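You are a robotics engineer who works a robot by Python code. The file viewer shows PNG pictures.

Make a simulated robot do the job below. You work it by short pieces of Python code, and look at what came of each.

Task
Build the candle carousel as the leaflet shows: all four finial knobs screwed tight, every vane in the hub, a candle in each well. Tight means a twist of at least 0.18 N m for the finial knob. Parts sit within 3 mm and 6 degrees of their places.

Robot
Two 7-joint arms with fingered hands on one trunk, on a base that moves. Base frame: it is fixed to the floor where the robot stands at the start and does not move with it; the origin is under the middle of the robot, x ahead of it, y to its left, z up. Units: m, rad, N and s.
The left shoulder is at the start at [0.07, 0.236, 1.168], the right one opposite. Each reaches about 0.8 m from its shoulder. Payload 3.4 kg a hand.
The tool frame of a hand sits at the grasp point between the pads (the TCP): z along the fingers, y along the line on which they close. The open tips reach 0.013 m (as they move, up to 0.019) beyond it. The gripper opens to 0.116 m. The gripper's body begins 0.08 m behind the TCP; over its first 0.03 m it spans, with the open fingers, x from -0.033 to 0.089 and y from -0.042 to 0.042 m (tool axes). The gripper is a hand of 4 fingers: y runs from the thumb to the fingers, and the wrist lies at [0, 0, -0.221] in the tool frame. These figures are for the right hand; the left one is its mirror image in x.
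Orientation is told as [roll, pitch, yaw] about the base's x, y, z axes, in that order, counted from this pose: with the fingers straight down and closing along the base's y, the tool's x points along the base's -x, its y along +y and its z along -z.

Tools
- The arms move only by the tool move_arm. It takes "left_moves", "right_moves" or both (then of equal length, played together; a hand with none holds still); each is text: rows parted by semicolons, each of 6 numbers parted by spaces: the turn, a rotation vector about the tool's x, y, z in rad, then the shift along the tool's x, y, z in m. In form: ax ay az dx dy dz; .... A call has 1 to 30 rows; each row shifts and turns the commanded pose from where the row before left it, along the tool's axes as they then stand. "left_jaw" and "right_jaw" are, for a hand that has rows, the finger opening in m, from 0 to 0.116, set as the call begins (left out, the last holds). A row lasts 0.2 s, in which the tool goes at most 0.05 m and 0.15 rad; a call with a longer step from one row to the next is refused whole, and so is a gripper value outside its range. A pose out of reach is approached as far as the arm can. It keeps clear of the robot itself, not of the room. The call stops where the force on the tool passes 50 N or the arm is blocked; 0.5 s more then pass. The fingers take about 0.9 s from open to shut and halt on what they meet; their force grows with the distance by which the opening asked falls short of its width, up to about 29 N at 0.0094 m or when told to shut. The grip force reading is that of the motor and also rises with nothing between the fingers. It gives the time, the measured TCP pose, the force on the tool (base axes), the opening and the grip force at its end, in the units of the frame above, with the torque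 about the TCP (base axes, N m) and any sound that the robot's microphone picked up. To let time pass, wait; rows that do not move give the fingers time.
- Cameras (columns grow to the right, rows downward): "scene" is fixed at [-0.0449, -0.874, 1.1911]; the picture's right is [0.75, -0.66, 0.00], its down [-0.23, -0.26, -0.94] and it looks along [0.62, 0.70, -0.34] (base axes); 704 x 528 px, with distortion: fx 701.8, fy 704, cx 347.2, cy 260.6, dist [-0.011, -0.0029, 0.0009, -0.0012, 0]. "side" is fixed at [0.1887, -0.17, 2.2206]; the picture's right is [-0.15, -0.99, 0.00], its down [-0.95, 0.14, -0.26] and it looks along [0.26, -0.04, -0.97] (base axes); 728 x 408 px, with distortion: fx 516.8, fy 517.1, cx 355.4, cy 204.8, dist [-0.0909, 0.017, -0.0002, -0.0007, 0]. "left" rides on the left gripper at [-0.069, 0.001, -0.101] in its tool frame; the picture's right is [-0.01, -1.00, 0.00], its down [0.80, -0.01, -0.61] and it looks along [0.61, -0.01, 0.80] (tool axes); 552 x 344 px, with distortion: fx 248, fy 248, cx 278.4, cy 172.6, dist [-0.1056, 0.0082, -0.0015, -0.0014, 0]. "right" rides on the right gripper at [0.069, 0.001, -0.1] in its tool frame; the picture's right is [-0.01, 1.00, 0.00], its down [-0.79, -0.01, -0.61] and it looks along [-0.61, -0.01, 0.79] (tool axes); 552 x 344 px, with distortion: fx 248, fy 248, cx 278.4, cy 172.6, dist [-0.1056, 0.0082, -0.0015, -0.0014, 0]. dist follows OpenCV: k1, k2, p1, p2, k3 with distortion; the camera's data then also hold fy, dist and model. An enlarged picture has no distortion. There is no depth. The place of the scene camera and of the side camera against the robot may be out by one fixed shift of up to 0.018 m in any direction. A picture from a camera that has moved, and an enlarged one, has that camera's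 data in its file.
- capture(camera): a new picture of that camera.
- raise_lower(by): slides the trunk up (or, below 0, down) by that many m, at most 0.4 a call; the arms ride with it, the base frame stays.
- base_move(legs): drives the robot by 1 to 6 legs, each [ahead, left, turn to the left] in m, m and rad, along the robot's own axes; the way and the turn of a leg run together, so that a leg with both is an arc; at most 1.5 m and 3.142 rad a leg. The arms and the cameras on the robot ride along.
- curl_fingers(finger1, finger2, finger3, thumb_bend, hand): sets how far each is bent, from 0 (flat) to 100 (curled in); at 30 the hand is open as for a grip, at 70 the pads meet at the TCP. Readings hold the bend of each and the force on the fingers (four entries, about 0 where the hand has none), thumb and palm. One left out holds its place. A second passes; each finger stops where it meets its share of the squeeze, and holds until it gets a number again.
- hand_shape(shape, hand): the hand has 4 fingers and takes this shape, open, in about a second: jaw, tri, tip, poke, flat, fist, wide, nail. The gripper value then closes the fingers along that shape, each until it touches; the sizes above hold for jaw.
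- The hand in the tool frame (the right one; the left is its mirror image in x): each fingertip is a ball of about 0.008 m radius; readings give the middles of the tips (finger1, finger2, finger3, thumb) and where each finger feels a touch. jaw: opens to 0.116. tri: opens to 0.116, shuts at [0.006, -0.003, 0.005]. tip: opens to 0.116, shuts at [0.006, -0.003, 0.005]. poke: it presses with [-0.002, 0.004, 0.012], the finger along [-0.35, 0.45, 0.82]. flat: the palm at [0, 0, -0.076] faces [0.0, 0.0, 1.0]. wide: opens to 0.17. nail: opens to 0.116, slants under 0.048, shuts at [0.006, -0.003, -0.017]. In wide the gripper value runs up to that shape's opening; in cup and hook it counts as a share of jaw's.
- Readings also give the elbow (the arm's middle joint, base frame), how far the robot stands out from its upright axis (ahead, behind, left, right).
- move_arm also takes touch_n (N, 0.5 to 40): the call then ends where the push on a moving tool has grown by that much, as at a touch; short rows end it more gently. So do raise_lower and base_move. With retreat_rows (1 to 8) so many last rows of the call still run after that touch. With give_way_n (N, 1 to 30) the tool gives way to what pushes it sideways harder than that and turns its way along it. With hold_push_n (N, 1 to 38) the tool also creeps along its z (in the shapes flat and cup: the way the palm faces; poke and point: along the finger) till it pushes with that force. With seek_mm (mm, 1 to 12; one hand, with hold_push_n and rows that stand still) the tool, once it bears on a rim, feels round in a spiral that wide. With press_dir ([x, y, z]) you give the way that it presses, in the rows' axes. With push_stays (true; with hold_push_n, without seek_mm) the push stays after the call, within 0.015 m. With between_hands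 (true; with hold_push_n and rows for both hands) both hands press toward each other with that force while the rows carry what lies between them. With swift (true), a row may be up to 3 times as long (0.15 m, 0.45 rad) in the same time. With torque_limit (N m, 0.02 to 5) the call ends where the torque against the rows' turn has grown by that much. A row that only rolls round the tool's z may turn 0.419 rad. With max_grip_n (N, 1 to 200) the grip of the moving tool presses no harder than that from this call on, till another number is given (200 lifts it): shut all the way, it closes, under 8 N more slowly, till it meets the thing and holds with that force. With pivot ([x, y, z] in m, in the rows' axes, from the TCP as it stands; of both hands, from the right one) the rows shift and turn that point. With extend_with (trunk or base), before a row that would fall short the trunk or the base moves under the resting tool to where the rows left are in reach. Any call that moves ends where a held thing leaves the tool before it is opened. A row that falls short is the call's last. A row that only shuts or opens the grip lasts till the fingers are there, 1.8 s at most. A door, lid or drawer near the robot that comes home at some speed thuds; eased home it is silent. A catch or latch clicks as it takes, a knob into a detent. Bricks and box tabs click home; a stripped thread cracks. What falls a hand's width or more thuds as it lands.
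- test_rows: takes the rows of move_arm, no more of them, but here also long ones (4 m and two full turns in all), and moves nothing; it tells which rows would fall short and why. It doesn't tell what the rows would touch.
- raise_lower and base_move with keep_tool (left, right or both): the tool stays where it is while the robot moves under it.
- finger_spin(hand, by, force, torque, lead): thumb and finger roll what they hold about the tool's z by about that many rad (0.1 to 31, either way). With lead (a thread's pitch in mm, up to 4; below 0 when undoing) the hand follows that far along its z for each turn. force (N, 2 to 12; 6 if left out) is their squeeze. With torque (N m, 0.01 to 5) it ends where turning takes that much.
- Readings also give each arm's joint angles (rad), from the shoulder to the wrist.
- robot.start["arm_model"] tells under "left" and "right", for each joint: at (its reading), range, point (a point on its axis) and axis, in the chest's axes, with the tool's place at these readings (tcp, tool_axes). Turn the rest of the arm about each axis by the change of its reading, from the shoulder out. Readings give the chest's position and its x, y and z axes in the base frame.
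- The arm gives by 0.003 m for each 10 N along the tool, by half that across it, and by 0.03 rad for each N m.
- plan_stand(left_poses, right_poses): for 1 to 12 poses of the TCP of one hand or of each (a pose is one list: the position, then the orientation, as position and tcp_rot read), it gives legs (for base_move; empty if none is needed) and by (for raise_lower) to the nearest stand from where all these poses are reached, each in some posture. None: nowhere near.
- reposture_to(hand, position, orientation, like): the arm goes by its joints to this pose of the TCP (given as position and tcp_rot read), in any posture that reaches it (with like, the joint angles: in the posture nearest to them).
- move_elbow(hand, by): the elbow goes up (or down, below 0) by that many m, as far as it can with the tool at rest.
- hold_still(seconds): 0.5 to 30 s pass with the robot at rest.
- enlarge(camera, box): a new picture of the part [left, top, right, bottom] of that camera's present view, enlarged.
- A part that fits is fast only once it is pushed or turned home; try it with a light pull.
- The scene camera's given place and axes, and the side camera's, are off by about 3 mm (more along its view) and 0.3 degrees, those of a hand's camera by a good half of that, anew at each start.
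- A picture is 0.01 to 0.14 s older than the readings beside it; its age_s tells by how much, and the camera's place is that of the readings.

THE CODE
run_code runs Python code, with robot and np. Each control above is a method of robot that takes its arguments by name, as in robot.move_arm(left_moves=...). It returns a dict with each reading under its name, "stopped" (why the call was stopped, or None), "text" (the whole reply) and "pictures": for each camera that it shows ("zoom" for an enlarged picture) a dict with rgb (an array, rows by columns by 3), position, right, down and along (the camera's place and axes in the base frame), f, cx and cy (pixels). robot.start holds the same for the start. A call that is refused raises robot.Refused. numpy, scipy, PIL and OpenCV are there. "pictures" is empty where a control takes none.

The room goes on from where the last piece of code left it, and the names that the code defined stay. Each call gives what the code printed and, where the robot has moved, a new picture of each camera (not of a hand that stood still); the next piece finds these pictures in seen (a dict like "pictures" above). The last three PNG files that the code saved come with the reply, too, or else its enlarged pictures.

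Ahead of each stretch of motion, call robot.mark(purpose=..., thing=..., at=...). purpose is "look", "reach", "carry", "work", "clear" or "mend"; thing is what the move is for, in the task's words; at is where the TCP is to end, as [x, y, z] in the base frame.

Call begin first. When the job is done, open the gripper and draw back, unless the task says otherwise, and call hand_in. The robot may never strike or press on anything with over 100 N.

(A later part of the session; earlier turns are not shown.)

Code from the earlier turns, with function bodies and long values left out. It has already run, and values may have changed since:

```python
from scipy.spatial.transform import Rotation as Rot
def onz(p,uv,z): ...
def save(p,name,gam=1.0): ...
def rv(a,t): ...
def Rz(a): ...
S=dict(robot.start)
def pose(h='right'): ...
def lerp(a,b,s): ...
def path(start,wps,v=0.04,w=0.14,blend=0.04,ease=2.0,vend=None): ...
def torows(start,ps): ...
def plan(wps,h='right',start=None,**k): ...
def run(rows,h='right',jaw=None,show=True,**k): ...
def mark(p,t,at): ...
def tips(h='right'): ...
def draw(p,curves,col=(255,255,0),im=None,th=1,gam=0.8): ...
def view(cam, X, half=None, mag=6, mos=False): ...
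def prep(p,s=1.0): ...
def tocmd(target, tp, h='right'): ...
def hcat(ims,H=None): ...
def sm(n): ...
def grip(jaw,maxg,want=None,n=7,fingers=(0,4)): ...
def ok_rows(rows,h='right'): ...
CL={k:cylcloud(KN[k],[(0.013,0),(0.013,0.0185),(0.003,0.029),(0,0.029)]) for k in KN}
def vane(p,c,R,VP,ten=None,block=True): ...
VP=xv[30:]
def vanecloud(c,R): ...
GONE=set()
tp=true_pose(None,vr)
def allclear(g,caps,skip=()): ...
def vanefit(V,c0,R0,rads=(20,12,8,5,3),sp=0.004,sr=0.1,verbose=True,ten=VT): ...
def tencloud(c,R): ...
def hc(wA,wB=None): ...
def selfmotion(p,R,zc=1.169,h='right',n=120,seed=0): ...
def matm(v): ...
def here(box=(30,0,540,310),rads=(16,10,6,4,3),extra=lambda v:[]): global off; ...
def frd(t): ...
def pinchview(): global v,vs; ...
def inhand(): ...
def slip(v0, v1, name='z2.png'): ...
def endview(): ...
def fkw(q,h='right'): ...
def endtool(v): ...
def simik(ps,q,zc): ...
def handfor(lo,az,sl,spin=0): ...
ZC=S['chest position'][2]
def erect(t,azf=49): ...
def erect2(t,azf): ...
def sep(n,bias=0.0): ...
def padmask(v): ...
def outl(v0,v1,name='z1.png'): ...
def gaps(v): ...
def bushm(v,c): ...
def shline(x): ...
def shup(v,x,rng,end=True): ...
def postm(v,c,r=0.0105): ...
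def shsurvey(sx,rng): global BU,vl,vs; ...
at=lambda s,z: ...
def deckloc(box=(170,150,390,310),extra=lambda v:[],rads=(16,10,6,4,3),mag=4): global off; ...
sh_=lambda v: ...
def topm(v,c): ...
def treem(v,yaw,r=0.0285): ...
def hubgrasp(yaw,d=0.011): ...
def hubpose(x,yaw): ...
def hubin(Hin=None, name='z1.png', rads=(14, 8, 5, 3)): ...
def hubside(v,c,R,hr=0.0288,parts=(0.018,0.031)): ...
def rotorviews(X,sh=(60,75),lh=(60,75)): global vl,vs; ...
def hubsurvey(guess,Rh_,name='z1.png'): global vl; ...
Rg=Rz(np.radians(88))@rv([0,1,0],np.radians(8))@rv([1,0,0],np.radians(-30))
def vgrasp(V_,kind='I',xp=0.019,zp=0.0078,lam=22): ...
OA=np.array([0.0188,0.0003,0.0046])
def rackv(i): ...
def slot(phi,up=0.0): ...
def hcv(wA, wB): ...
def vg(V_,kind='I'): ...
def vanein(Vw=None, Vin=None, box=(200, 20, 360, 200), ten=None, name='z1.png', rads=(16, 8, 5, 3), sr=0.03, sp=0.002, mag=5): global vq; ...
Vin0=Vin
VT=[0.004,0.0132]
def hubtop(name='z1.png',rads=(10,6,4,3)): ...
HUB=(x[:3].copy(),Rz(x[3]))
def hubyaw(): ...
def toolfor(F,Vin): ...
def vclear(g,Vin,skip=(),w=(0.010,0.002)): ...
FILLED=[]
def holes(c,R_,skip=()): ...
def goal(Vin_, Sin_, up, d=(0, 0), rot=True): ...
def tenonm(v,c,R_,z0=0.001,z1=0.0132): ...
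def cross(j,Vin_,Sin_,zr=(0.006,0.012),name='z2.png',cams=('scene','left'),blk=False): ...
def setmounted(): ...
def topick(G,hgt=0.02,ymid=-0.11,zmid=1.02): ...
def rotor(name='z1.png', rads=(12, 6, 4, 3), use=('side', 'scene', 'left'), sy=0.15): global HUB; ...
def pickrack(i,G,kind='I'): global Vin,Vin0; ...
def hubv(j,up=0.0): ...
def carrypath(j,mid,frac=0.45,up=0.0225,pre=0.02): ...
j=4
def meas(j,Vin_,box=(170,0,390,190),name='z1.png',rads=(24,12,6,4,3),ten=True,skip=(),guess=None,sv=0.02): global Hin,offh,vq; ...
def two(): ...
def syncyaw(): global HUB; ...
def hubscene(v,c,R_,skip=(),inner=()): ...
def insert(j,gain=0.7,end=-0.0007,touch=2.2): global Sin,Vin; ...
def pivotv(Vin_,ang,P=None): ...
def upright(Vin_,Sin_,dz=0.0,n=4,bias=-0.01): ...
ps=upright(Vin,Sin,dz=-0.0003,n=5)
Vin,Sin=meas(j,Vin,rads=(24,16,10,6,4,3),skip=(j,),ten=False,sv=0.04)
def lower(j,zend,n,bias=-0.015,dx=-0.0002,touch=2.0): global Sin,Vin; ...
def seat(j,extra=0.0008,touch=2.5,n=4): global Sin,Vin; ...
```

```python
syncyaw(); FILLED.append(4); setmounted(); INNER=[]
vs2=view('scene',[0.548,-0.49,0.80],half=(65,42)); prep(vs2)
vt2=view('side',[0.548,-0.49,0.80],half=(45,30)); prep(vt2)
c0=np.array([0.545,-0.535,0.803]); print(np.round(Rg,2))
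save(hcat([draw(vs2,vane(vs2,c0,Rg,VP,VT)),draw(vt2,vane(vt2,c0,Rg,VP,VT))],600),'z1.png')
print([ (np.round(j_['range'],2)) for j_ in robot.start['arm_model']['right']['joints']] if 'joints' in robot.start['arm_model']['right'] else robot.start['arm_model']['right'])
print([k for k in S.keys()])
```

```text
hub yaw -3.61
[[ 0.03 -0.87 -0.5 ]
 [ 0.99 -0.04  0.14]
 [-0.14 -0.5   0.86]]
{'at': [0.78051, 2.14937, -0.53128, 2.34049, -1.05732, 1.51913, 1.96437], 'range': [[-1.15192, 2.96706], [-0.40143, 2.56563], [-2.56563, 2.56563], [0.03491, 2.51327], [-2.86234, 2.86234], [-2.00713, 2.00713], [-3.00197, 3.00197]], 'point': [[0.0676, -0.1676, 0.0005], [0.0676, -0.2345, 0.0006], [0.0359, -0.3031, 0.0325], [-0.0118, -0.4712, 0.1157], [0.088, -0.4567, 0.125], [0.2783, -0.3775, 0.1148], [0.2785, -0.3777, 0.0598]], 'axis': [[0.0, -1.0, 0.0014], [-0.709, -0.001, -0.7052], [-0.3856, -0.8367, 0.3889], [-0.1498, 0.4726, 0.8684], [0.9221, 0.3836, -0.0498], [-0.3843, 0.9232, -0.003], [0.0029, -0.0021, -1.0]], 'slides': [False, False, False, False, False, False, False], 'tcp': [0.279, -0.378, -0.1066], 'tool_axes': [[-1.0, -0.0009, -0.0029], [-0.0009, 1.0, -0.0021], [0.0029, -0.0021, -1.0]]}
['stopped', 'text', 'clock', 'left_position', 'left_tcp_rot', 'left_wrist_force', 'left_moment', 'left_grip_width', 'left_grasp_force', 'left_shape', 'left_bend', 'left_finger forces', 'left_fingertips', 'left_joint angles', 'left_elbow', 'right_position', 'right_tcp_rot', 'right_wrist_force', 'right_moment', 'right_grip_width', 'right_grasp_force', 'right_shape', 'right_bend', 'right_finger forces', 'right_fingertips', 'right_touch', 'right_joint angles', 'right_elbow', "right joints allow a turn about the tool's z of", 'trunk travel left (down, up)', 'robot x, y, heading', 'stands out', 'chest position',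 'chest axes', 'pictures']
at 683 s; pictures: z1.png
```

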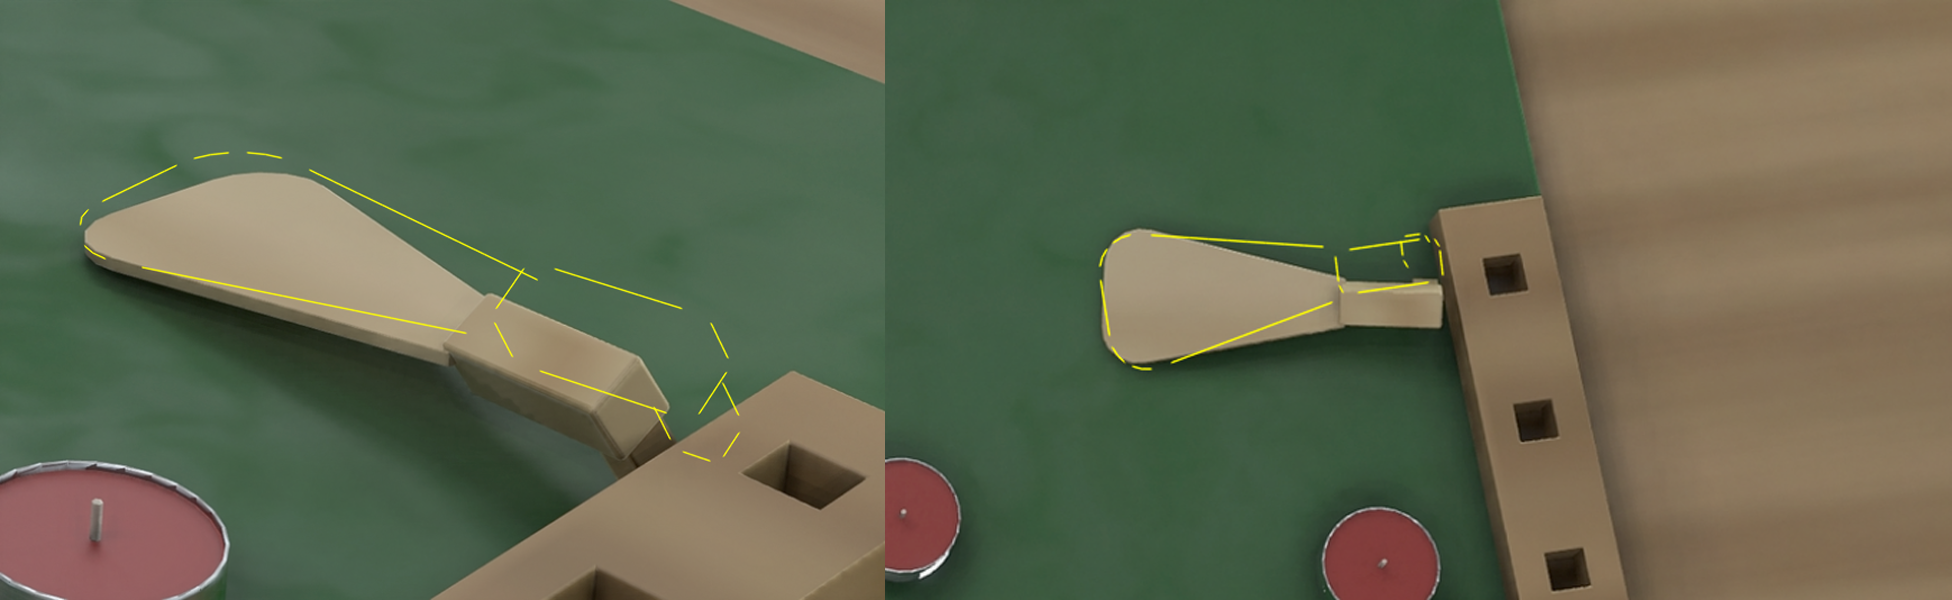

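```python
Rg2=Rz(np.radians(-8))@Rg; c0=np.array([0.533,-0.535,0.802])
W5=vanefit([vs2,vt2],c0,Rg2,rads=(24,16,10,6,4,3),sp=0.005,sr=0.1,ten=None)
print(W5[0],np.round(W5[1],3), 'tenon low',tencloud(*W5)[:,2].min(),'blade low',vanecloud(*W5)[:,2].min())
vs3=view('scene',[0.47,-0.56,0.80],half=(100,70),mag=5); prep(vs3); vt3=view('side',[0.47,-0.56,0.80],half=(30,50)); prep(vt3)
# pillar rack from its corners
a_=onz(vt2,np.array([[ (1440-885)*vt2['rgb'].shape[0]/600,210*vt2['rgb'].shape[0]/600],[(1541-885)*vt2['rgb'].shape[0]/600,197*vt2['rgb'].shape[0]/600]]),0.8105); print(a_)
save(hcat([draw(vs2,vane(vs2,*W5,VP,VT)),draw(vt2,vane(vt2,*W5,VP,VT))],600),'z1.png')
q0=np.array(S['right_joint angles']); print(q0,ZC,S['chest position'])
for kind in 'IO':
  for jj in (3,2,1,0):
    Gs=vg(hubv(jj),kind); sol=selfmotion(Gs[0],Gs[1],zc=ZC,n=40)
    sol=sol[sol[:,4]<0] if len(sol) else sol
    print(kind,jj,len(sol),np.round(sol[np.argsort(np.abs(sol[:,:5]-q0[:5]).sum(1))[:2]],2).tolist() if len(sol) else None)
```

```text
fit n 160 med|r| 0.32 inl 0.98 x [ 0.5303 -0.534   0.8015 -0.0258 -0.0167 -0.0495] sd [0.0001 0.0001 0.0001 0.0015 0.0036 0.002 ]
[ 0.5303 -0.534   0.8015] [[ 0.222 -0.852 -0.474]
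 [ 0.962  0.111  0.251]
 [-0.161 -0.512  0.844]] tenon low 0.7873060676682662 blade low 0.7879800842016389
[[ 0.5575 -0.543   0.8105]
 [ 0.557  -0.5769  0.8105]]
[ 1.6    0.024 -1.881  1.073 -1.211  1.834 -1.354] 1.2907 [0.1003, 0.0522, 1.2943]
I 3 9 [[1.6, 0.22, -1.82, 1.29, -1.02, 1.51, -0.37, 0.48, -0.16, 1.29], [1.64, 0.21, -1.87, 1.29, -0.97, 1.48, -0.39, 0.48, -0.16, 1.3]]
I 2 6 [[1.79, 0.34, -2.04, 1.55, -0.92, 0.88, 0.58, 0.47, -0.2, 1.34], [1.37, 0.42, -1.5, 1.55, -1.41, 1.22, 0.74, 0.47, -0.22, 1.24]]
I 1 6 [[2.15, 0.12, -2.43, 1.75, -1.27, 0.39, 2.11, 0.44, -0.15, 1.42], [2.21, 0.04, -2.51, 1.75, -1.08, 0.3, 2.01, 0.43, -0.13, 1.44]]
I 0 9 [[1.78, 0.25, -1.99, 1.7, -1.9, 1.24, -2.95, 0.47, -0.17, 1.34], [1.78, 0.25, -1.99, 1.7, -1.9, 1.24, -2.95, 0.47, -0.17, 1.34]]
O 3 6 [[1.9, 0.18, -2.05, 1.93, -1.86, 1.25, -2.69, 0.47, -0.16, 1.37], [2.51, -0.35, -2.51, 1.93, -1.24, 0.52, -2.7, 0.35, -0.04, 1.48]]
O 2 2 [[1.91, -0.23, -2.18, 1.28, -1.26, 1.46, -2.12, 0.44, -0.05, 1.36], [1.5, -0.08, -1.69, 1.28, -1.84, 1.85, -2.11, 0.46, -0.08, 1.27]]
O 1 4 [[1.46, -0.35, -1.63, 0.42, -1.62, 1.93, -1.63, 0.43, -0.02, 1.26], [1.45, -0.35, -1.62, 0.42, -1.64, 1.94, -1.64, 0.43, -0.02, 1.26]]
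O 0 8 [[1.46, 0.04, -1.59, 0.74, -1.25, 1.76, -0.63, 0.47, -0.11, 1.26], [1.64, -0.01, -2.04, 0.75, -0.81, 1.62, -0.71, 0.47, -0.1, 1.3]]
at 683 s; pictures: z1.png
```

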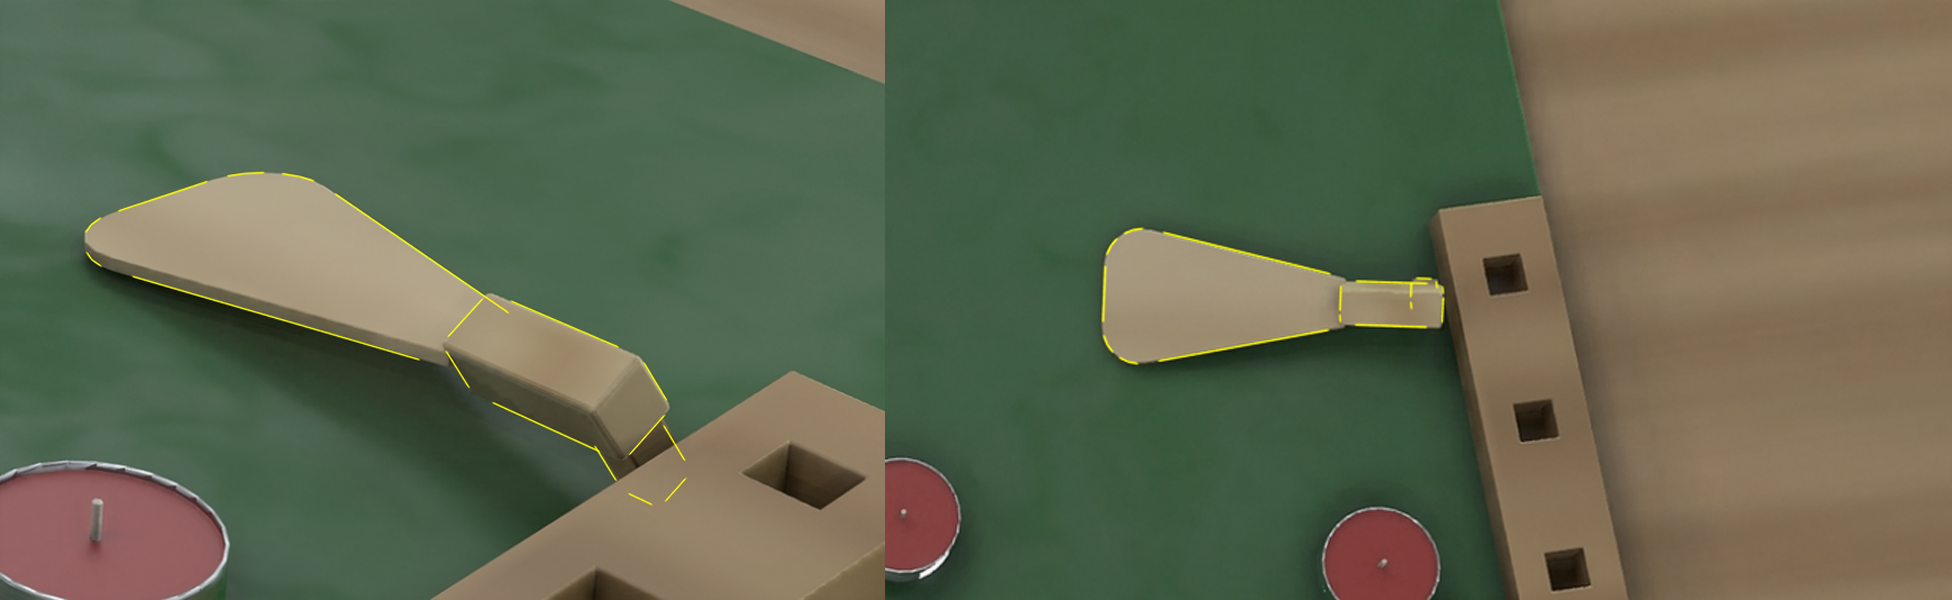

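```python
CL['w5']=np.vstack([vanecloud(*W5),tencloud(*W5)])
mark('clear','vane',pose()[0]+[0,0,0.04])
run([np.zeros(6)]*2,jaw=0.021); tips()
G=vg(rackv(0)); offm=np.array([-0.001,-0.002,-0.002])
hov,wps=topick(G,ymid=-0.12,zmid=1.05); wps[0]=(pose()[0]+[0,0,0.042],pose()[1],0.018); st=pose()
ps=path(st,wps,v=0.04,w=0.14)
for p_ in ps: print(np.round(p_[0],3),allclear(p_,hc(0.022)))
print(ok_rows(torows(st,ps)), allclear(G,hc(0.022),skip=('v0',)))
```

```text
t 683.7 stop: None | p [0.536, 0.0638, 1.0339] rpy [  -4.3  -31.5 -124. ] F [0.1, 0.4, -0.6] M [0.0, -0.02, -0.01] w 0.0215 g 0.0
   >> right joints allow a turn about the tool's z of: [4.538, -1.571]
tips tool [[0.0194, 0.0195, 0.0059], [-0.0194, 0.0168, 0.0039], [-0.019, -0.0178, 0.0037], [0.0182, -0.0188, 0.0047]] forces [0.0, 0.0, 0.0, 0.0, 0.1, 0.0]
[0.536 0.064 1.047] [('m4', 5.3), ('m5', 8.7), ('hubup', 15.2)]
[0.534 0.06  1.071] [('m4', 24.9), ('m5', 29.0), ('hubup', 38.3)]
[0.516 0.028 1.071] [('m4', 21.2), ('m5', 50.9), ('hubup', 59.2)]
[ 0.497 -0.005  1.066] [('m4', 12.8), ('m5', 69.7), ('hubup', 87.2)]
[ 0.479 -0.037  1.062] [('m4', 26.6), ('m5', 83.3), ('hubup', 89.3)]
[ 0.46  -0.07   1.057] [('m4', 55.2), ('m5', 100.2), ('hubup', 100.9)]
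[ 0.442 -0.101  1.046] [('m4', 65.4), ('hubup', 117.9), ('m5', 120.3)]
[ 0.427 -0.125  1.021] [('m4', 56.9), ('hubup', 130.8), ('knobs', 131.5)]
[ 0.416 -0.139  0.988] [('m4', 51.1), ('knobs', 121.3), ('deck', 134.6)]
[ 0.408 -0.15   0.953] [('m4', 58.8), ('w2', 106.9), ('knobs', 114.9)]
[ 0.399 -0.161  0.918] [('w2', 73.0), ('v0', 80.9), ('m4', 81.1)]
[ 0.39  -0.172  0.882] [('w2', 43.4), ('v0', 46.7), ('v1', 51.6)]
[ 0.388 -0.175  0.858] [('v0', 23.6), ('w2', 26.9), ('v1', 32.4)]
[ 0.388 -0.175  0.845] [('v0', 12.5), ('w2', 18.3), ('rack', 20.5)]
True [('rack', -0.2), ('w2', 3.8), ('v1', 10.1)]
at 684 s; pictures: scene, right, side
```

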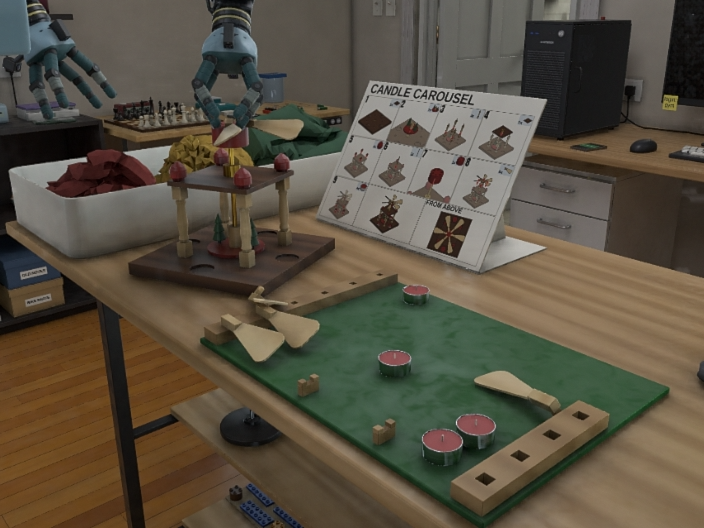

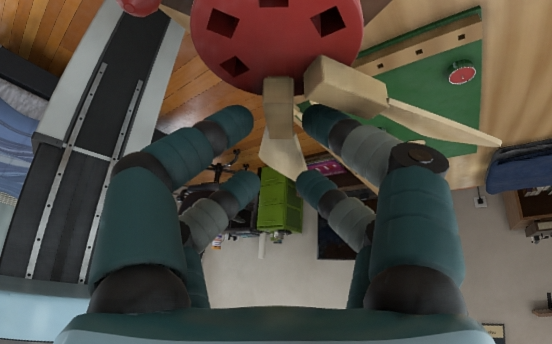

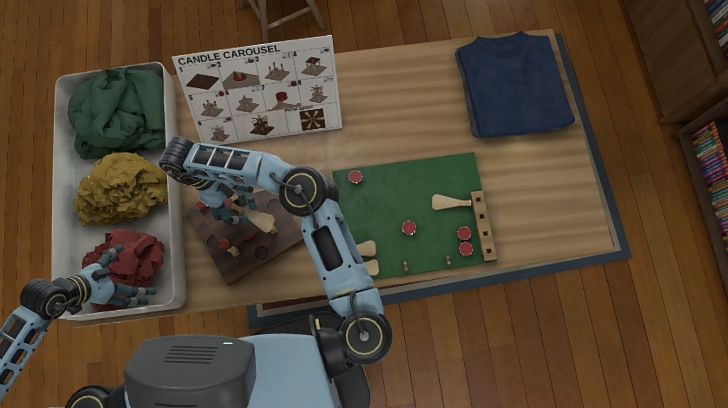

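```python
G=vgrasp(rackv(0),'I',0.0192,0.008,27)
hov,wps=topick(G,ymid=-0.12,zmid=1.06); wps[0]=(pose()[0]+[0,0,0.046],pose()[1],0.018)
mark('reach','vane',G[0]-offm)
run(plan(wps,v=0.04,w=0.14)); tips()
off=offm.copy(); here()
Vin=vanein(rackv(0))
Vw=(tp[0]+tp[1]@Vin[0],tp[1]@Vin[1]); print(Vw[0],rackv(0)[0],np.degrees(Rot.from_matrix(rackv(0)[1].T@Vw[1]).as_rotvec()))
USEV=True; rotor(name='z2.png'); USEV=False
```

```text
t 687.3 stop: None | p [0.3868, -0.1736, 0.8419] rpy [  0.3 -25.2 -90.9] F [0.2, -0.3, -0.6] M [-0.01, 0.01, -0.01] w 0.0217 g 0.1
   >> right joints allow a turn about the tool's z of: [4.887, -1.745]
tips tool [[0.0194, 0.0195, 0.0059], [-0.0185, 0.0185, 0.0049], [-0.019, -0.0178, 0.0037], [0.0182, -0.0188, 0.0047]] forces [0.0, 0.1, 0.1, 0.0, 0.1, 0.0]
fit n 282 med|r| 0.61 inl 0.86 x [0.0003 0.0008 0.0021 0.0032 0.0054 0.0035] sd [0.0002 0.0001 0.0001 0.0004 0.0013 0.0007]
true-read [-0.6996 -0.9989 -0.1862]
fit n 77 med|r| 0.42 inl 0.97 x [ 0.0451  0.0008  0.0209  0.002   0.0007 -0.0014] sd [0.0001 0.     0.0004 0.0035 0.0021 0.002 ]
[ 0.3872 -0.1425  0.8037] [ 0.3874 -0.1425  0.8036] [-0.1377  0.0387  0.0204]
fit n 830 med|r| 1.09 inl 0.71 x [ 0.5637  0.1046  1.0118 -0.0784] sd [0.0001 0.0001 0.     0.0013]
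hub [0.5637 0.1046 1.0118] yaw -4.49 was -3.61
at 687 s; pictures: scene, right, side, z1.png
```

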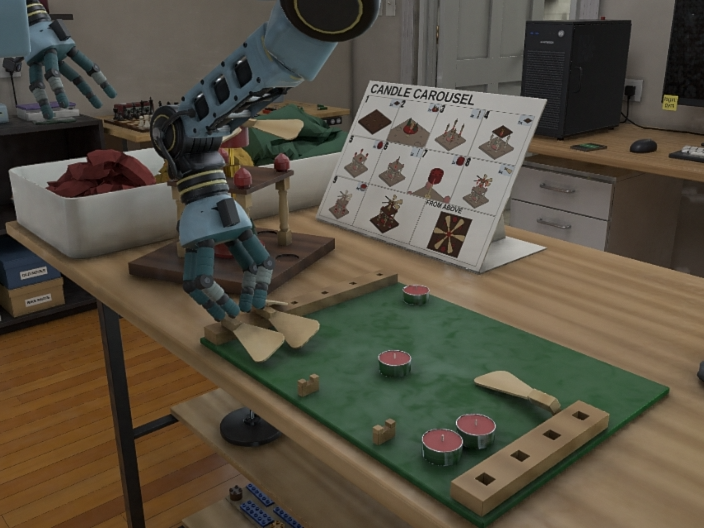

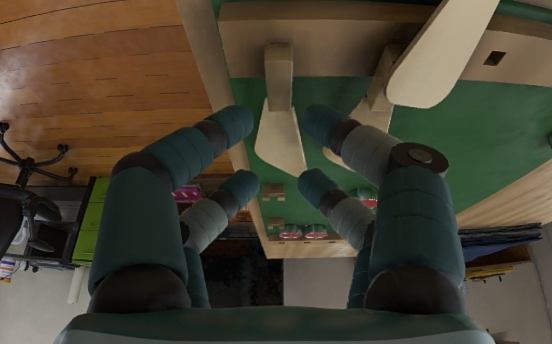

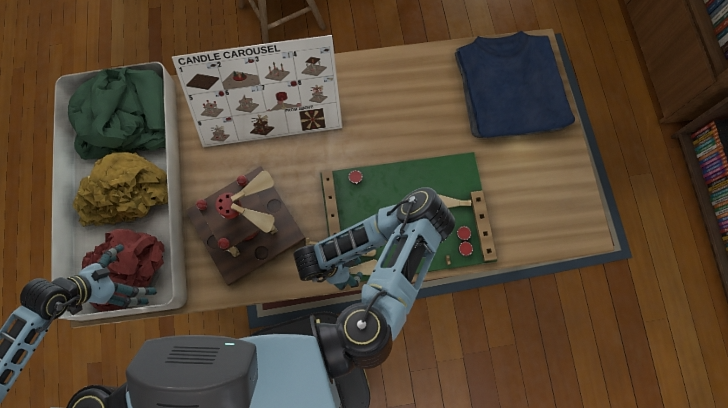

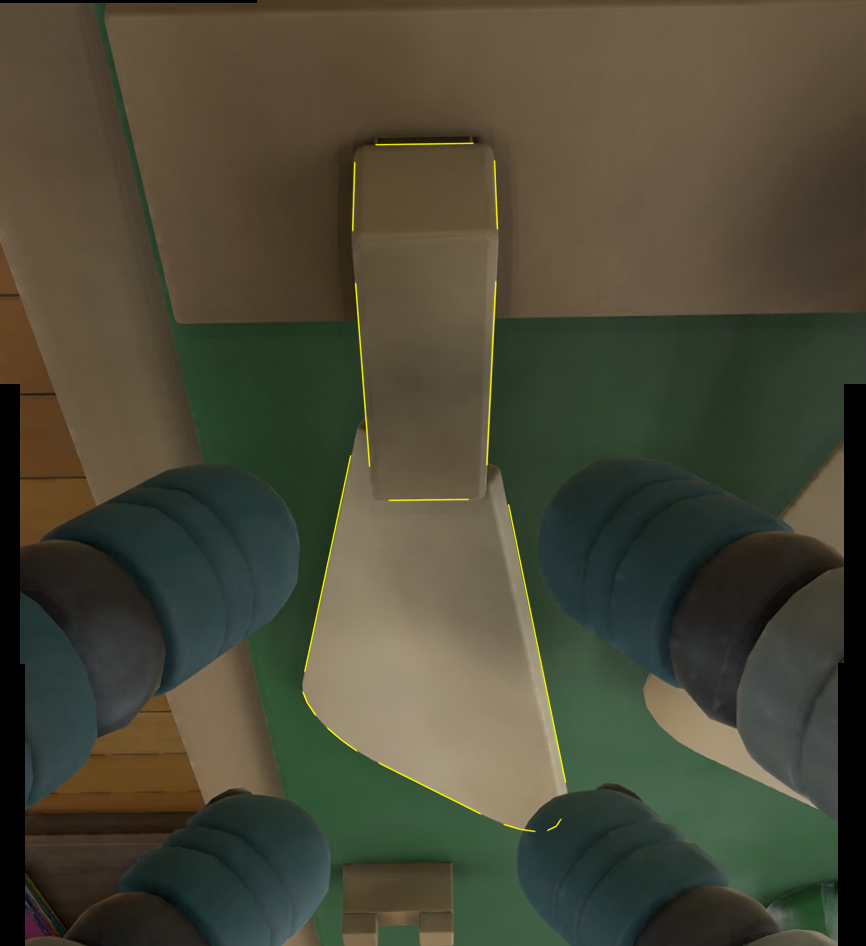

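```python
def pickrack(i,G,kind='I',maxg=17):
    global Vin,Vin0
    tg=tocmd(G,tp)
    mark('reach','vane',tg[0])
    r=run(plan([(tg[0]+[0,0,0.011],tg[1],0.005),tg],v=0.008,ease=1.0),touch_n=3)
    here(); e=1000*rackv(i)[1].T@(tp[0]+tp[1]@OA-rackv(i)[0]); print('pair A in vane',e)
    if abs(e[1])>1.3 or not 6<e[2]<9.3 or not 16.5<e[0]<21.5: print('off'); return False
    if not grip(0.003,maxg,n=6): return False
    here(); Vin0=vanein(rackv(i),box=(200,40,360,220),name=None)
    st=pose(); mark('carry','vane',HUB[0])
    run(plan([(st[0]+[0,0,0.024],st[1])],v=0.007,ease=1.0),touch_n=5); tips()
    Vin=vanein(Vin=Vin0,box=(200,30,360,200),ten=VT,sr=0.04)
    print('change',1000*(Vin[0]-Vin0[0]),np.degrees(Rot.from_matrix(Vin0[1].T@Vin[1]).as_rotvec()),'pair A in vane',1000*Vin[1].T@(OA-Vin[0]))
    GONE.add(f'v{i}'); return True
ok=pickrack(0,G)
if ok:
    j=3; offh=np.array([-0.001,-0.001,-0.0008]); st=pose()
    ps=carrypath(j,[0.41,-0.09,1.04],pre=0.02,frac=0.5)
    for p_ in ps: print(np.round(p_[0],3),vclear(p_,Vin))
    print(ok_rows(torows(st,ps)))
```

```text
t 688.8 stop: None | p [0.3874, -0.1773, 0.825] rpy [  0.6 -25.4 -91. ] F [-0.8, 0.9, 0.5] M [-0.03, 0.01, 0.05] w 0.0217 g 0.0
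   >> right joints allow a turn about the tool's z of: [4.887, -1.745]
fit n 267 med|r| 0.63 inl 0.72 x [-0.0001  0.0008 -0.0009  0.0015  0.0042  0.0036] sd [0.0001 0.0001 0.0001 0.0004 0.0012 0.0008]
true-read [-0.6808 -0.0674 -1.2529]
pair A in vane [19.647   0.0092  8.4992]
t 690.7 stop: None | p [0.3874, -0.1773, 0.825] rpy [  0.6 -25.4 -91. ] F [0.1, 0.3, 0.3] M [-0.01, -0.01, -0.05] w 0.009 g 17.9
   >> right joints allow a turn about the tool's z of: [4.887, -1.745]
tips tool [[0.0184, 0.0108, 0.0044], [-0.0193, 0.0048, 0.002], [-0.0191, -0.0065, 0.0021], [0.0189, -0.0108, 0.0039]] forces [15.6, 0.0, 0.1, 0.1, 15.5, 0.0]
fit n 241 med|r| 0.72 inl 0.8 x [-0.0005 -0.0003  0.      0.0019  0.0007  0.0028] sd [0.0002 0.0001 0.0001 0.0004 0.0013 0.0008]
true-read [-0.9337 -0.2394 -1.4284]
fit n 57 med|r| 0.34 inl 0.86 x [ 0.0404  0.0001  0.0014  0.0138 -0.0093  0.0121] sd [0.0001 0.0001 0.0003 0.005  0.0024 0.0031]
t 692.3 stop: None | p [0.3892, -0.1775, 0.8487] rpy [  0.6 -25.4 -90.9] F [0.9, -0.4, -0.2] M [0.03, -0.01, 0.0] w 0.009 g 17.1
   >> right joints allow a turn about the tool's z of: [5.061, -1.745]
tips tool [[0.0184, 0.0108, 0.0044], [-0.0193, 0.0048, 0.002], [-0.0191, -0.0065, 0.0021], [0.0189, -0.0108, 0.0039]] forces [15.7, 0.0, 0.0, 0.0, 15.7, 0.0]
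fit n 68 med|r| 0.32 inl 0.88 x [ 0.0406  0.0001  0.0012  0.0044  0.0005 -0.0019] sd [0.0001 0.     0.0002 0.0026 0.0025 0.0015]
change [ 0.1975 -0.0907 -0.1841] [-0.2726  0.0234 -0.0143] pair A in vane [21.0298  0.4291  6.744 ]
[ 0.389 -0.178  0.862] ([('w2', 33.2), ('rack', 37.3)], [('rack', 26.1), ('w2', 39.2)])
[ 0.39  -0.173  0.887] ([('w2', 49.9), ('v1', 57.8)], [('w2', 47.5), ('rack', 51.1)])
[ 0.393 -0.16   0.911] ([('w2', 69.3), ('m4', 77.5)], [('w2', 63.8), ('v1', 71.6)])
[ 0.396 -0.147  0.934] ([('m4', 53.9), ('w2', 90.9)], [('w2', 85.0), ('v1', 92.5)])
[ 0.399 -0.135  0.958] ([('m4', 36.3), ('knobs', 99.1)], [('w2', 108.5), ('v1', 115.6)])
[ 0.402 -0.122  0.981] ([('m4', 30.0), ('knobs', 103.0)], [('m4', 119.1), ('w2', 132.9)])
[ 0.406 -0.109  1.003] ([('m4', 32.9), ('knobs', 110.4)], [('m4', 101.1), ('deck', 134.9)])
[ 0.412 -0.093  1.022] ([('m4', 40.8), ('m5', 106.0)], [('m4', 83.3), ('knobs', 125.8)])
[ 0.419 -0.073  1.037] ([('m4', 50.5), ('m5', 100.2)], [('m4', 64.1), ('knobs', 114.9)])
[ 0.43  -0.051  1.047] ([('m4', 57.7), ('m5', 91.8)], [('m4', 41.9), ('knobs', 101.6)])
[ 0.443 -0.025  1.052] ([('m4', 37.8), ('m5', 83.2)], [('m4', 16.2), ('knobs', 87.6)])
[0.456 0.001 1.057] ([('m4', 24.6), ('m5', 79.5)], [('m4', 6.7), ('knobs', 77.3)])
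[0.469 0.027 1.062] ([('m4', 25.2), ('hubup', 73.1)], [('m4', 11.4), ('hubup', 61.5)])
[0.482 0.054 1.067] ([('m4', 31.4), ('hubup', 56.7)], [('m4', 16.1), ('hubup', 40.2)])
[0.495 0.081 1.071] ([('m4', 32.8), ('hubup', 44.8)], [('m4', 14.8), ('hubup', 27.9)])
[0.506 0.102 1.064] ([('m4', 25.2), ('hubup', 32.5)], [('m4', 7.9), ('hubup', 19.0)])
[0.51  0.11  1.054] ([('m4', 19.4), ('hubup', 23.2)], [('m4', 6.2), ('hubup', 9.8)])
True
at 692 s; pictures: scene, right, side, z1.png
```

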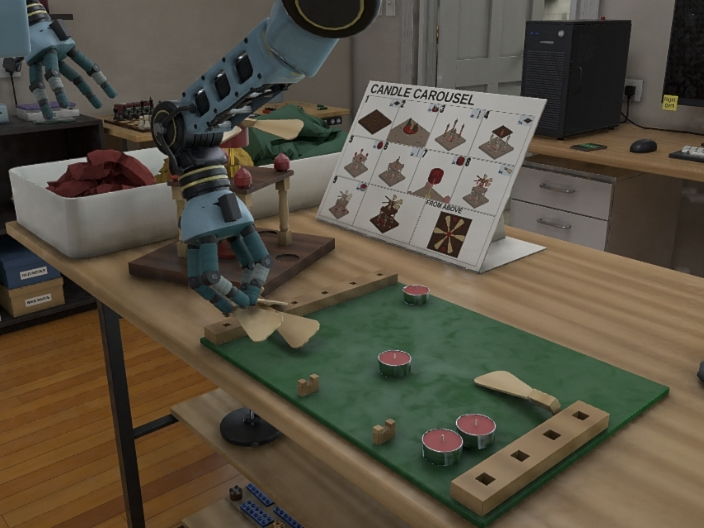

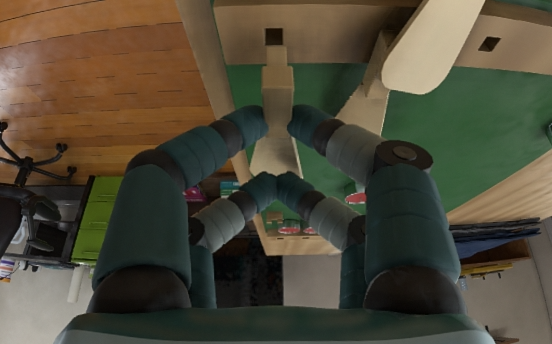

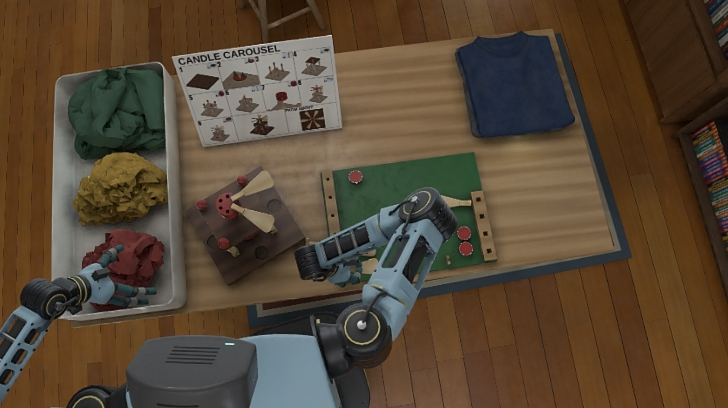

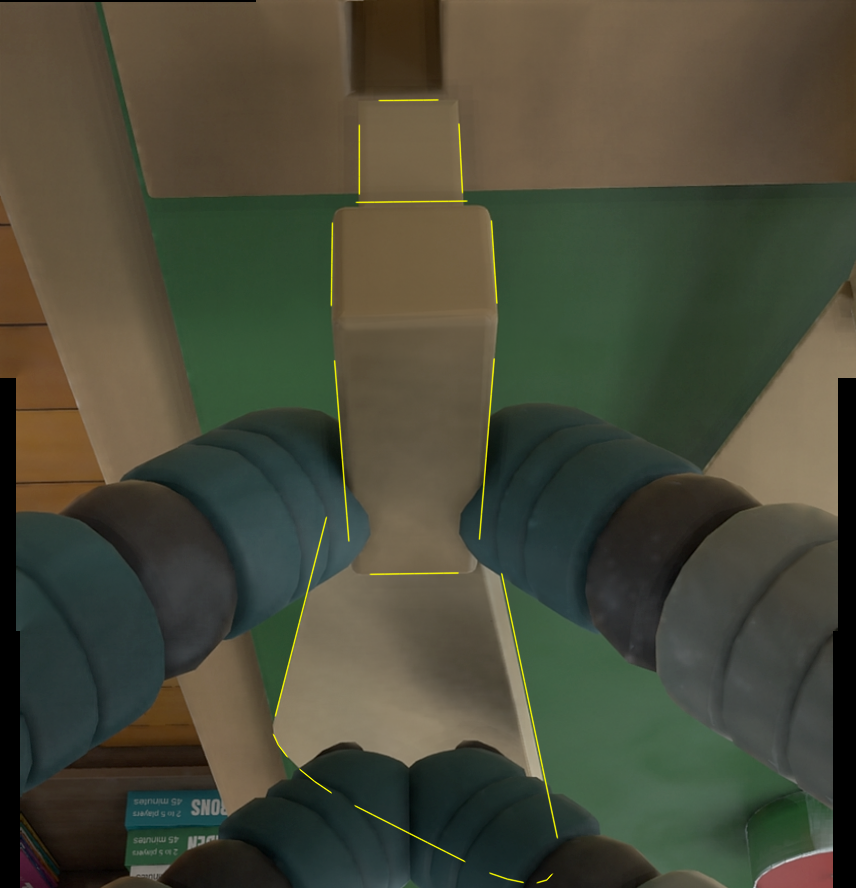

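```python
ps=carrypath(j,[0.395,-0.085,1.08],pre=0.022,frac=0.5)
cl=[vclear(p_,Vin) for p_ in ps]; print([ (c[0][0][1],c[1][0][1]) for c in cl])
if min(c[1][0][1] for c in cl[:-2])>14 and ok_rows(torows(st,ps)):
    mark('carry','vane',toolfor(hubv(j),Vin)[0])
    run(torows(st,ps)); tips()
    INNER=[]; Vin,Sin=meas(j,Vin,rads=(30,20,12,6,4,3)); syncyaw(); cross(j,Vin,Sin)
```

```text
[(33.3, 26.2), (51.1, 48.9), (76.6, 71.2), (56.4, 98.5), (46.3, 127.9), (50.8, 117.3), (64.7, 104.6), (77.9, 91.4), (87.0, 75.4), (80.1, 56.9), (60.4, 37.2), (45.3, 28.9), (41.7, 27.8), (42.2, 26.1), (37.1, 19.3), (26.0, 8.6), (19.4, 6.2)]
t 696.2 stop: None | p [0.5077, 0.1119, 1.0531] rpy [  1.5 -26.5 176. ] F [-0.3, -0.3, -0.5] M [-0.01, 0.0, -0.01] w 0.009 g 16.8
   >> right joints allow a turn about the tool's z of: [3.665, -2.793]
tips tool [[0.0184, 0.0108, 0.0044], [-0.0193, 0.0048, 0.002], [-0.0191, -0.0065, 0.0021], [0.0189, -0.0108, 0.0039]] forces [15.9, 0.0, 0.1, 0.0, 15.9, 0.0]
fit n 59 med|r| 0.7 inl 0.83 x [ 0.0701  0.0027  0.0114  0.0232 -0.0044  0.0102] sd [0.0001 0.0001 0.0002 0.0077 0.0059 0.0061]
tenon tip in slot [ 2.45 -3.05  8.84] origin [ 2.64 -3.43 22.33] rot [ 1.64  0.82 -0.3 ] | in-hand change [ 0.04  0.03 -0.19] [-0.12  1.04 -0.12] offh [-1.3 -0.3  0.1]
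hub yaw -3.91
scene dir in slot [-0.88  0.47] tip lateral -3.53 (hand cam says -3.6 ) hub shift [-0.74 -0.28]
left dir in slot [0.81 0.59] tip lateral 0.71 (hand cam says 0.17 ) hub shift [0.21 0.31]
at 696 s; pictures: scene, right, side, z1.png, z2.png
```

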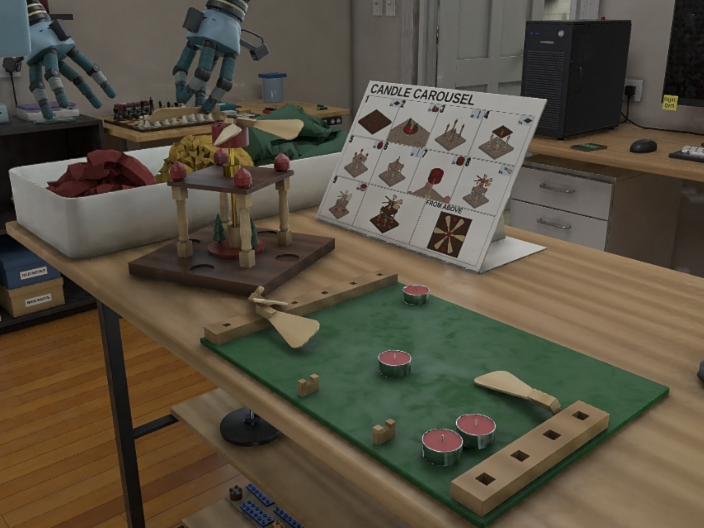

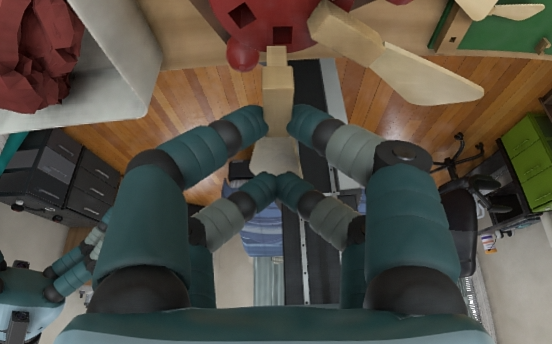

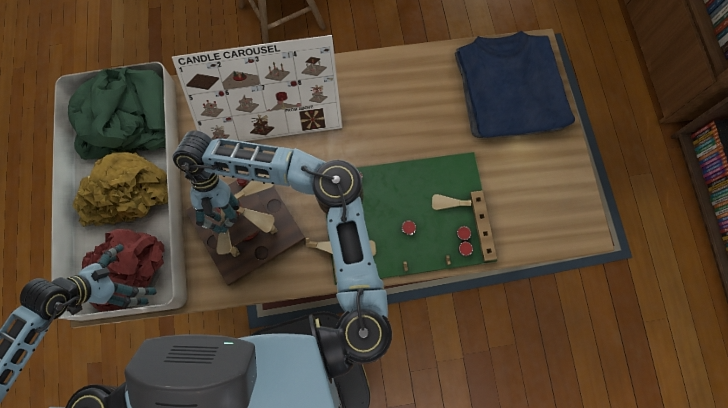

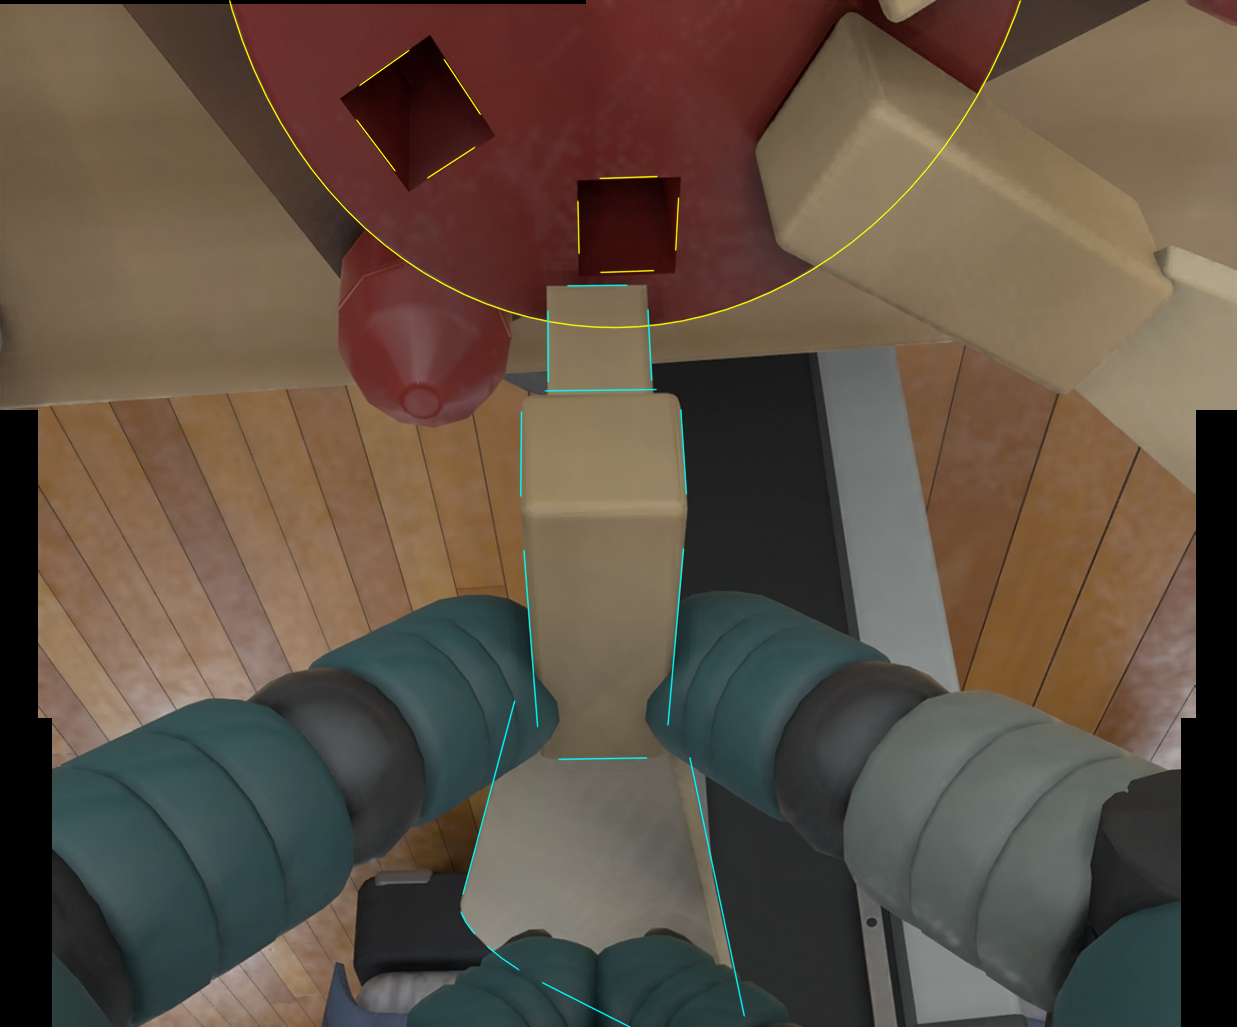

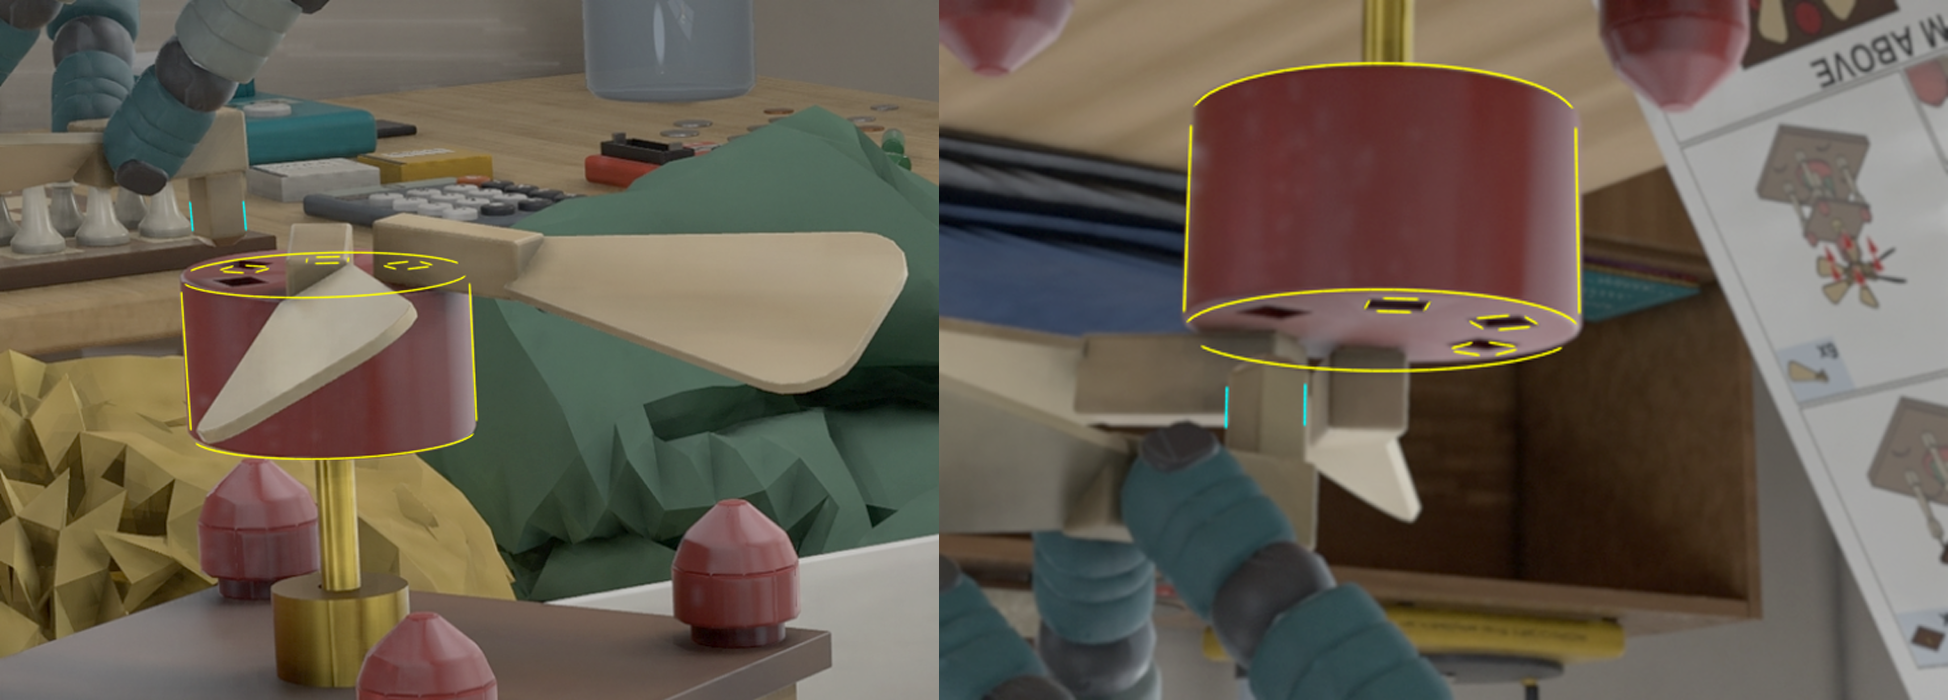

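```python
def goal(Vin_,Sin_,up,d=(0,0),bias=-0.018):
    # reading that puts the tenon tip at d in the slot, origin 'up' over it
    p,R_=pose(); cs,Rs=Sin_; Rv=Rs@rv([0,1,0],bias)
    tip=cs+Rs@[d[0],d[1],up-0.0135]
    return toolfor((p+R_@(tip+Rv[:,2]*0.0135),R_@Rv),Vin_)
def tiperr(): return Sin[1].T@(Vin[0]-Vin[1][:,2]*0.0135-Sin[0])
def tomouth(j,gain=0.8,up=0.0172):
    global Vin,Sin,INNER
    e=tiperr(); tg=goal(Vin,Sin,up,(1-gain)*e[:2])
    run(plan([tg],v=0.003,w=0.02,ease=1.0),touch_n=2)
    INNER=[j]; Vin,Sin=meas(j,Vin,rads=(24,16,10,6,4,3)); cross(j,Vin,Sin)
tomouth(j)
```

```text
t 697.7 stop: None | p [0.5113, 0.1083, 1.0493] rpy [ -0.2 -28.2 176.8] F [-0.4, 0.1, -1.1] M [0.0, 0.01, 0.03] w 0.009 g 16.9
   >> right joints allow a turn about the tool's z of: [3.665, -2.618]
fit n 55 med|r| 0.54 inl 0.8 x [ 0.0653  0.0009  0.0075  0.0088 -0.0085  0.0026] sd [0.0001 0.0001 0.0002 0.007  0.0057 0.0071]
tenon tip in slot [-0.3  -0.98  4.  ] origin [-0.57 -0.82 17.5 ] rot [-0.68 -1.13 -0.47] | in-hand change [ 0.02 -0.04 -0.06] [0.07 0.01 0.02] offh [-1.4  0.2 -0. ]
scene dir in slot [-0.88  0.47] tip lateral -0.57 (hand cam says -0.19 ) hub shift [-0.77 -0.23]
left dir in slot [0.81 0.59] tip lateral -0.01 (hand cam says -0.82 ) hub shift [0.34 0.37]
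at 698 s; pictures: scene, right, side, z1.png, z2.png
```

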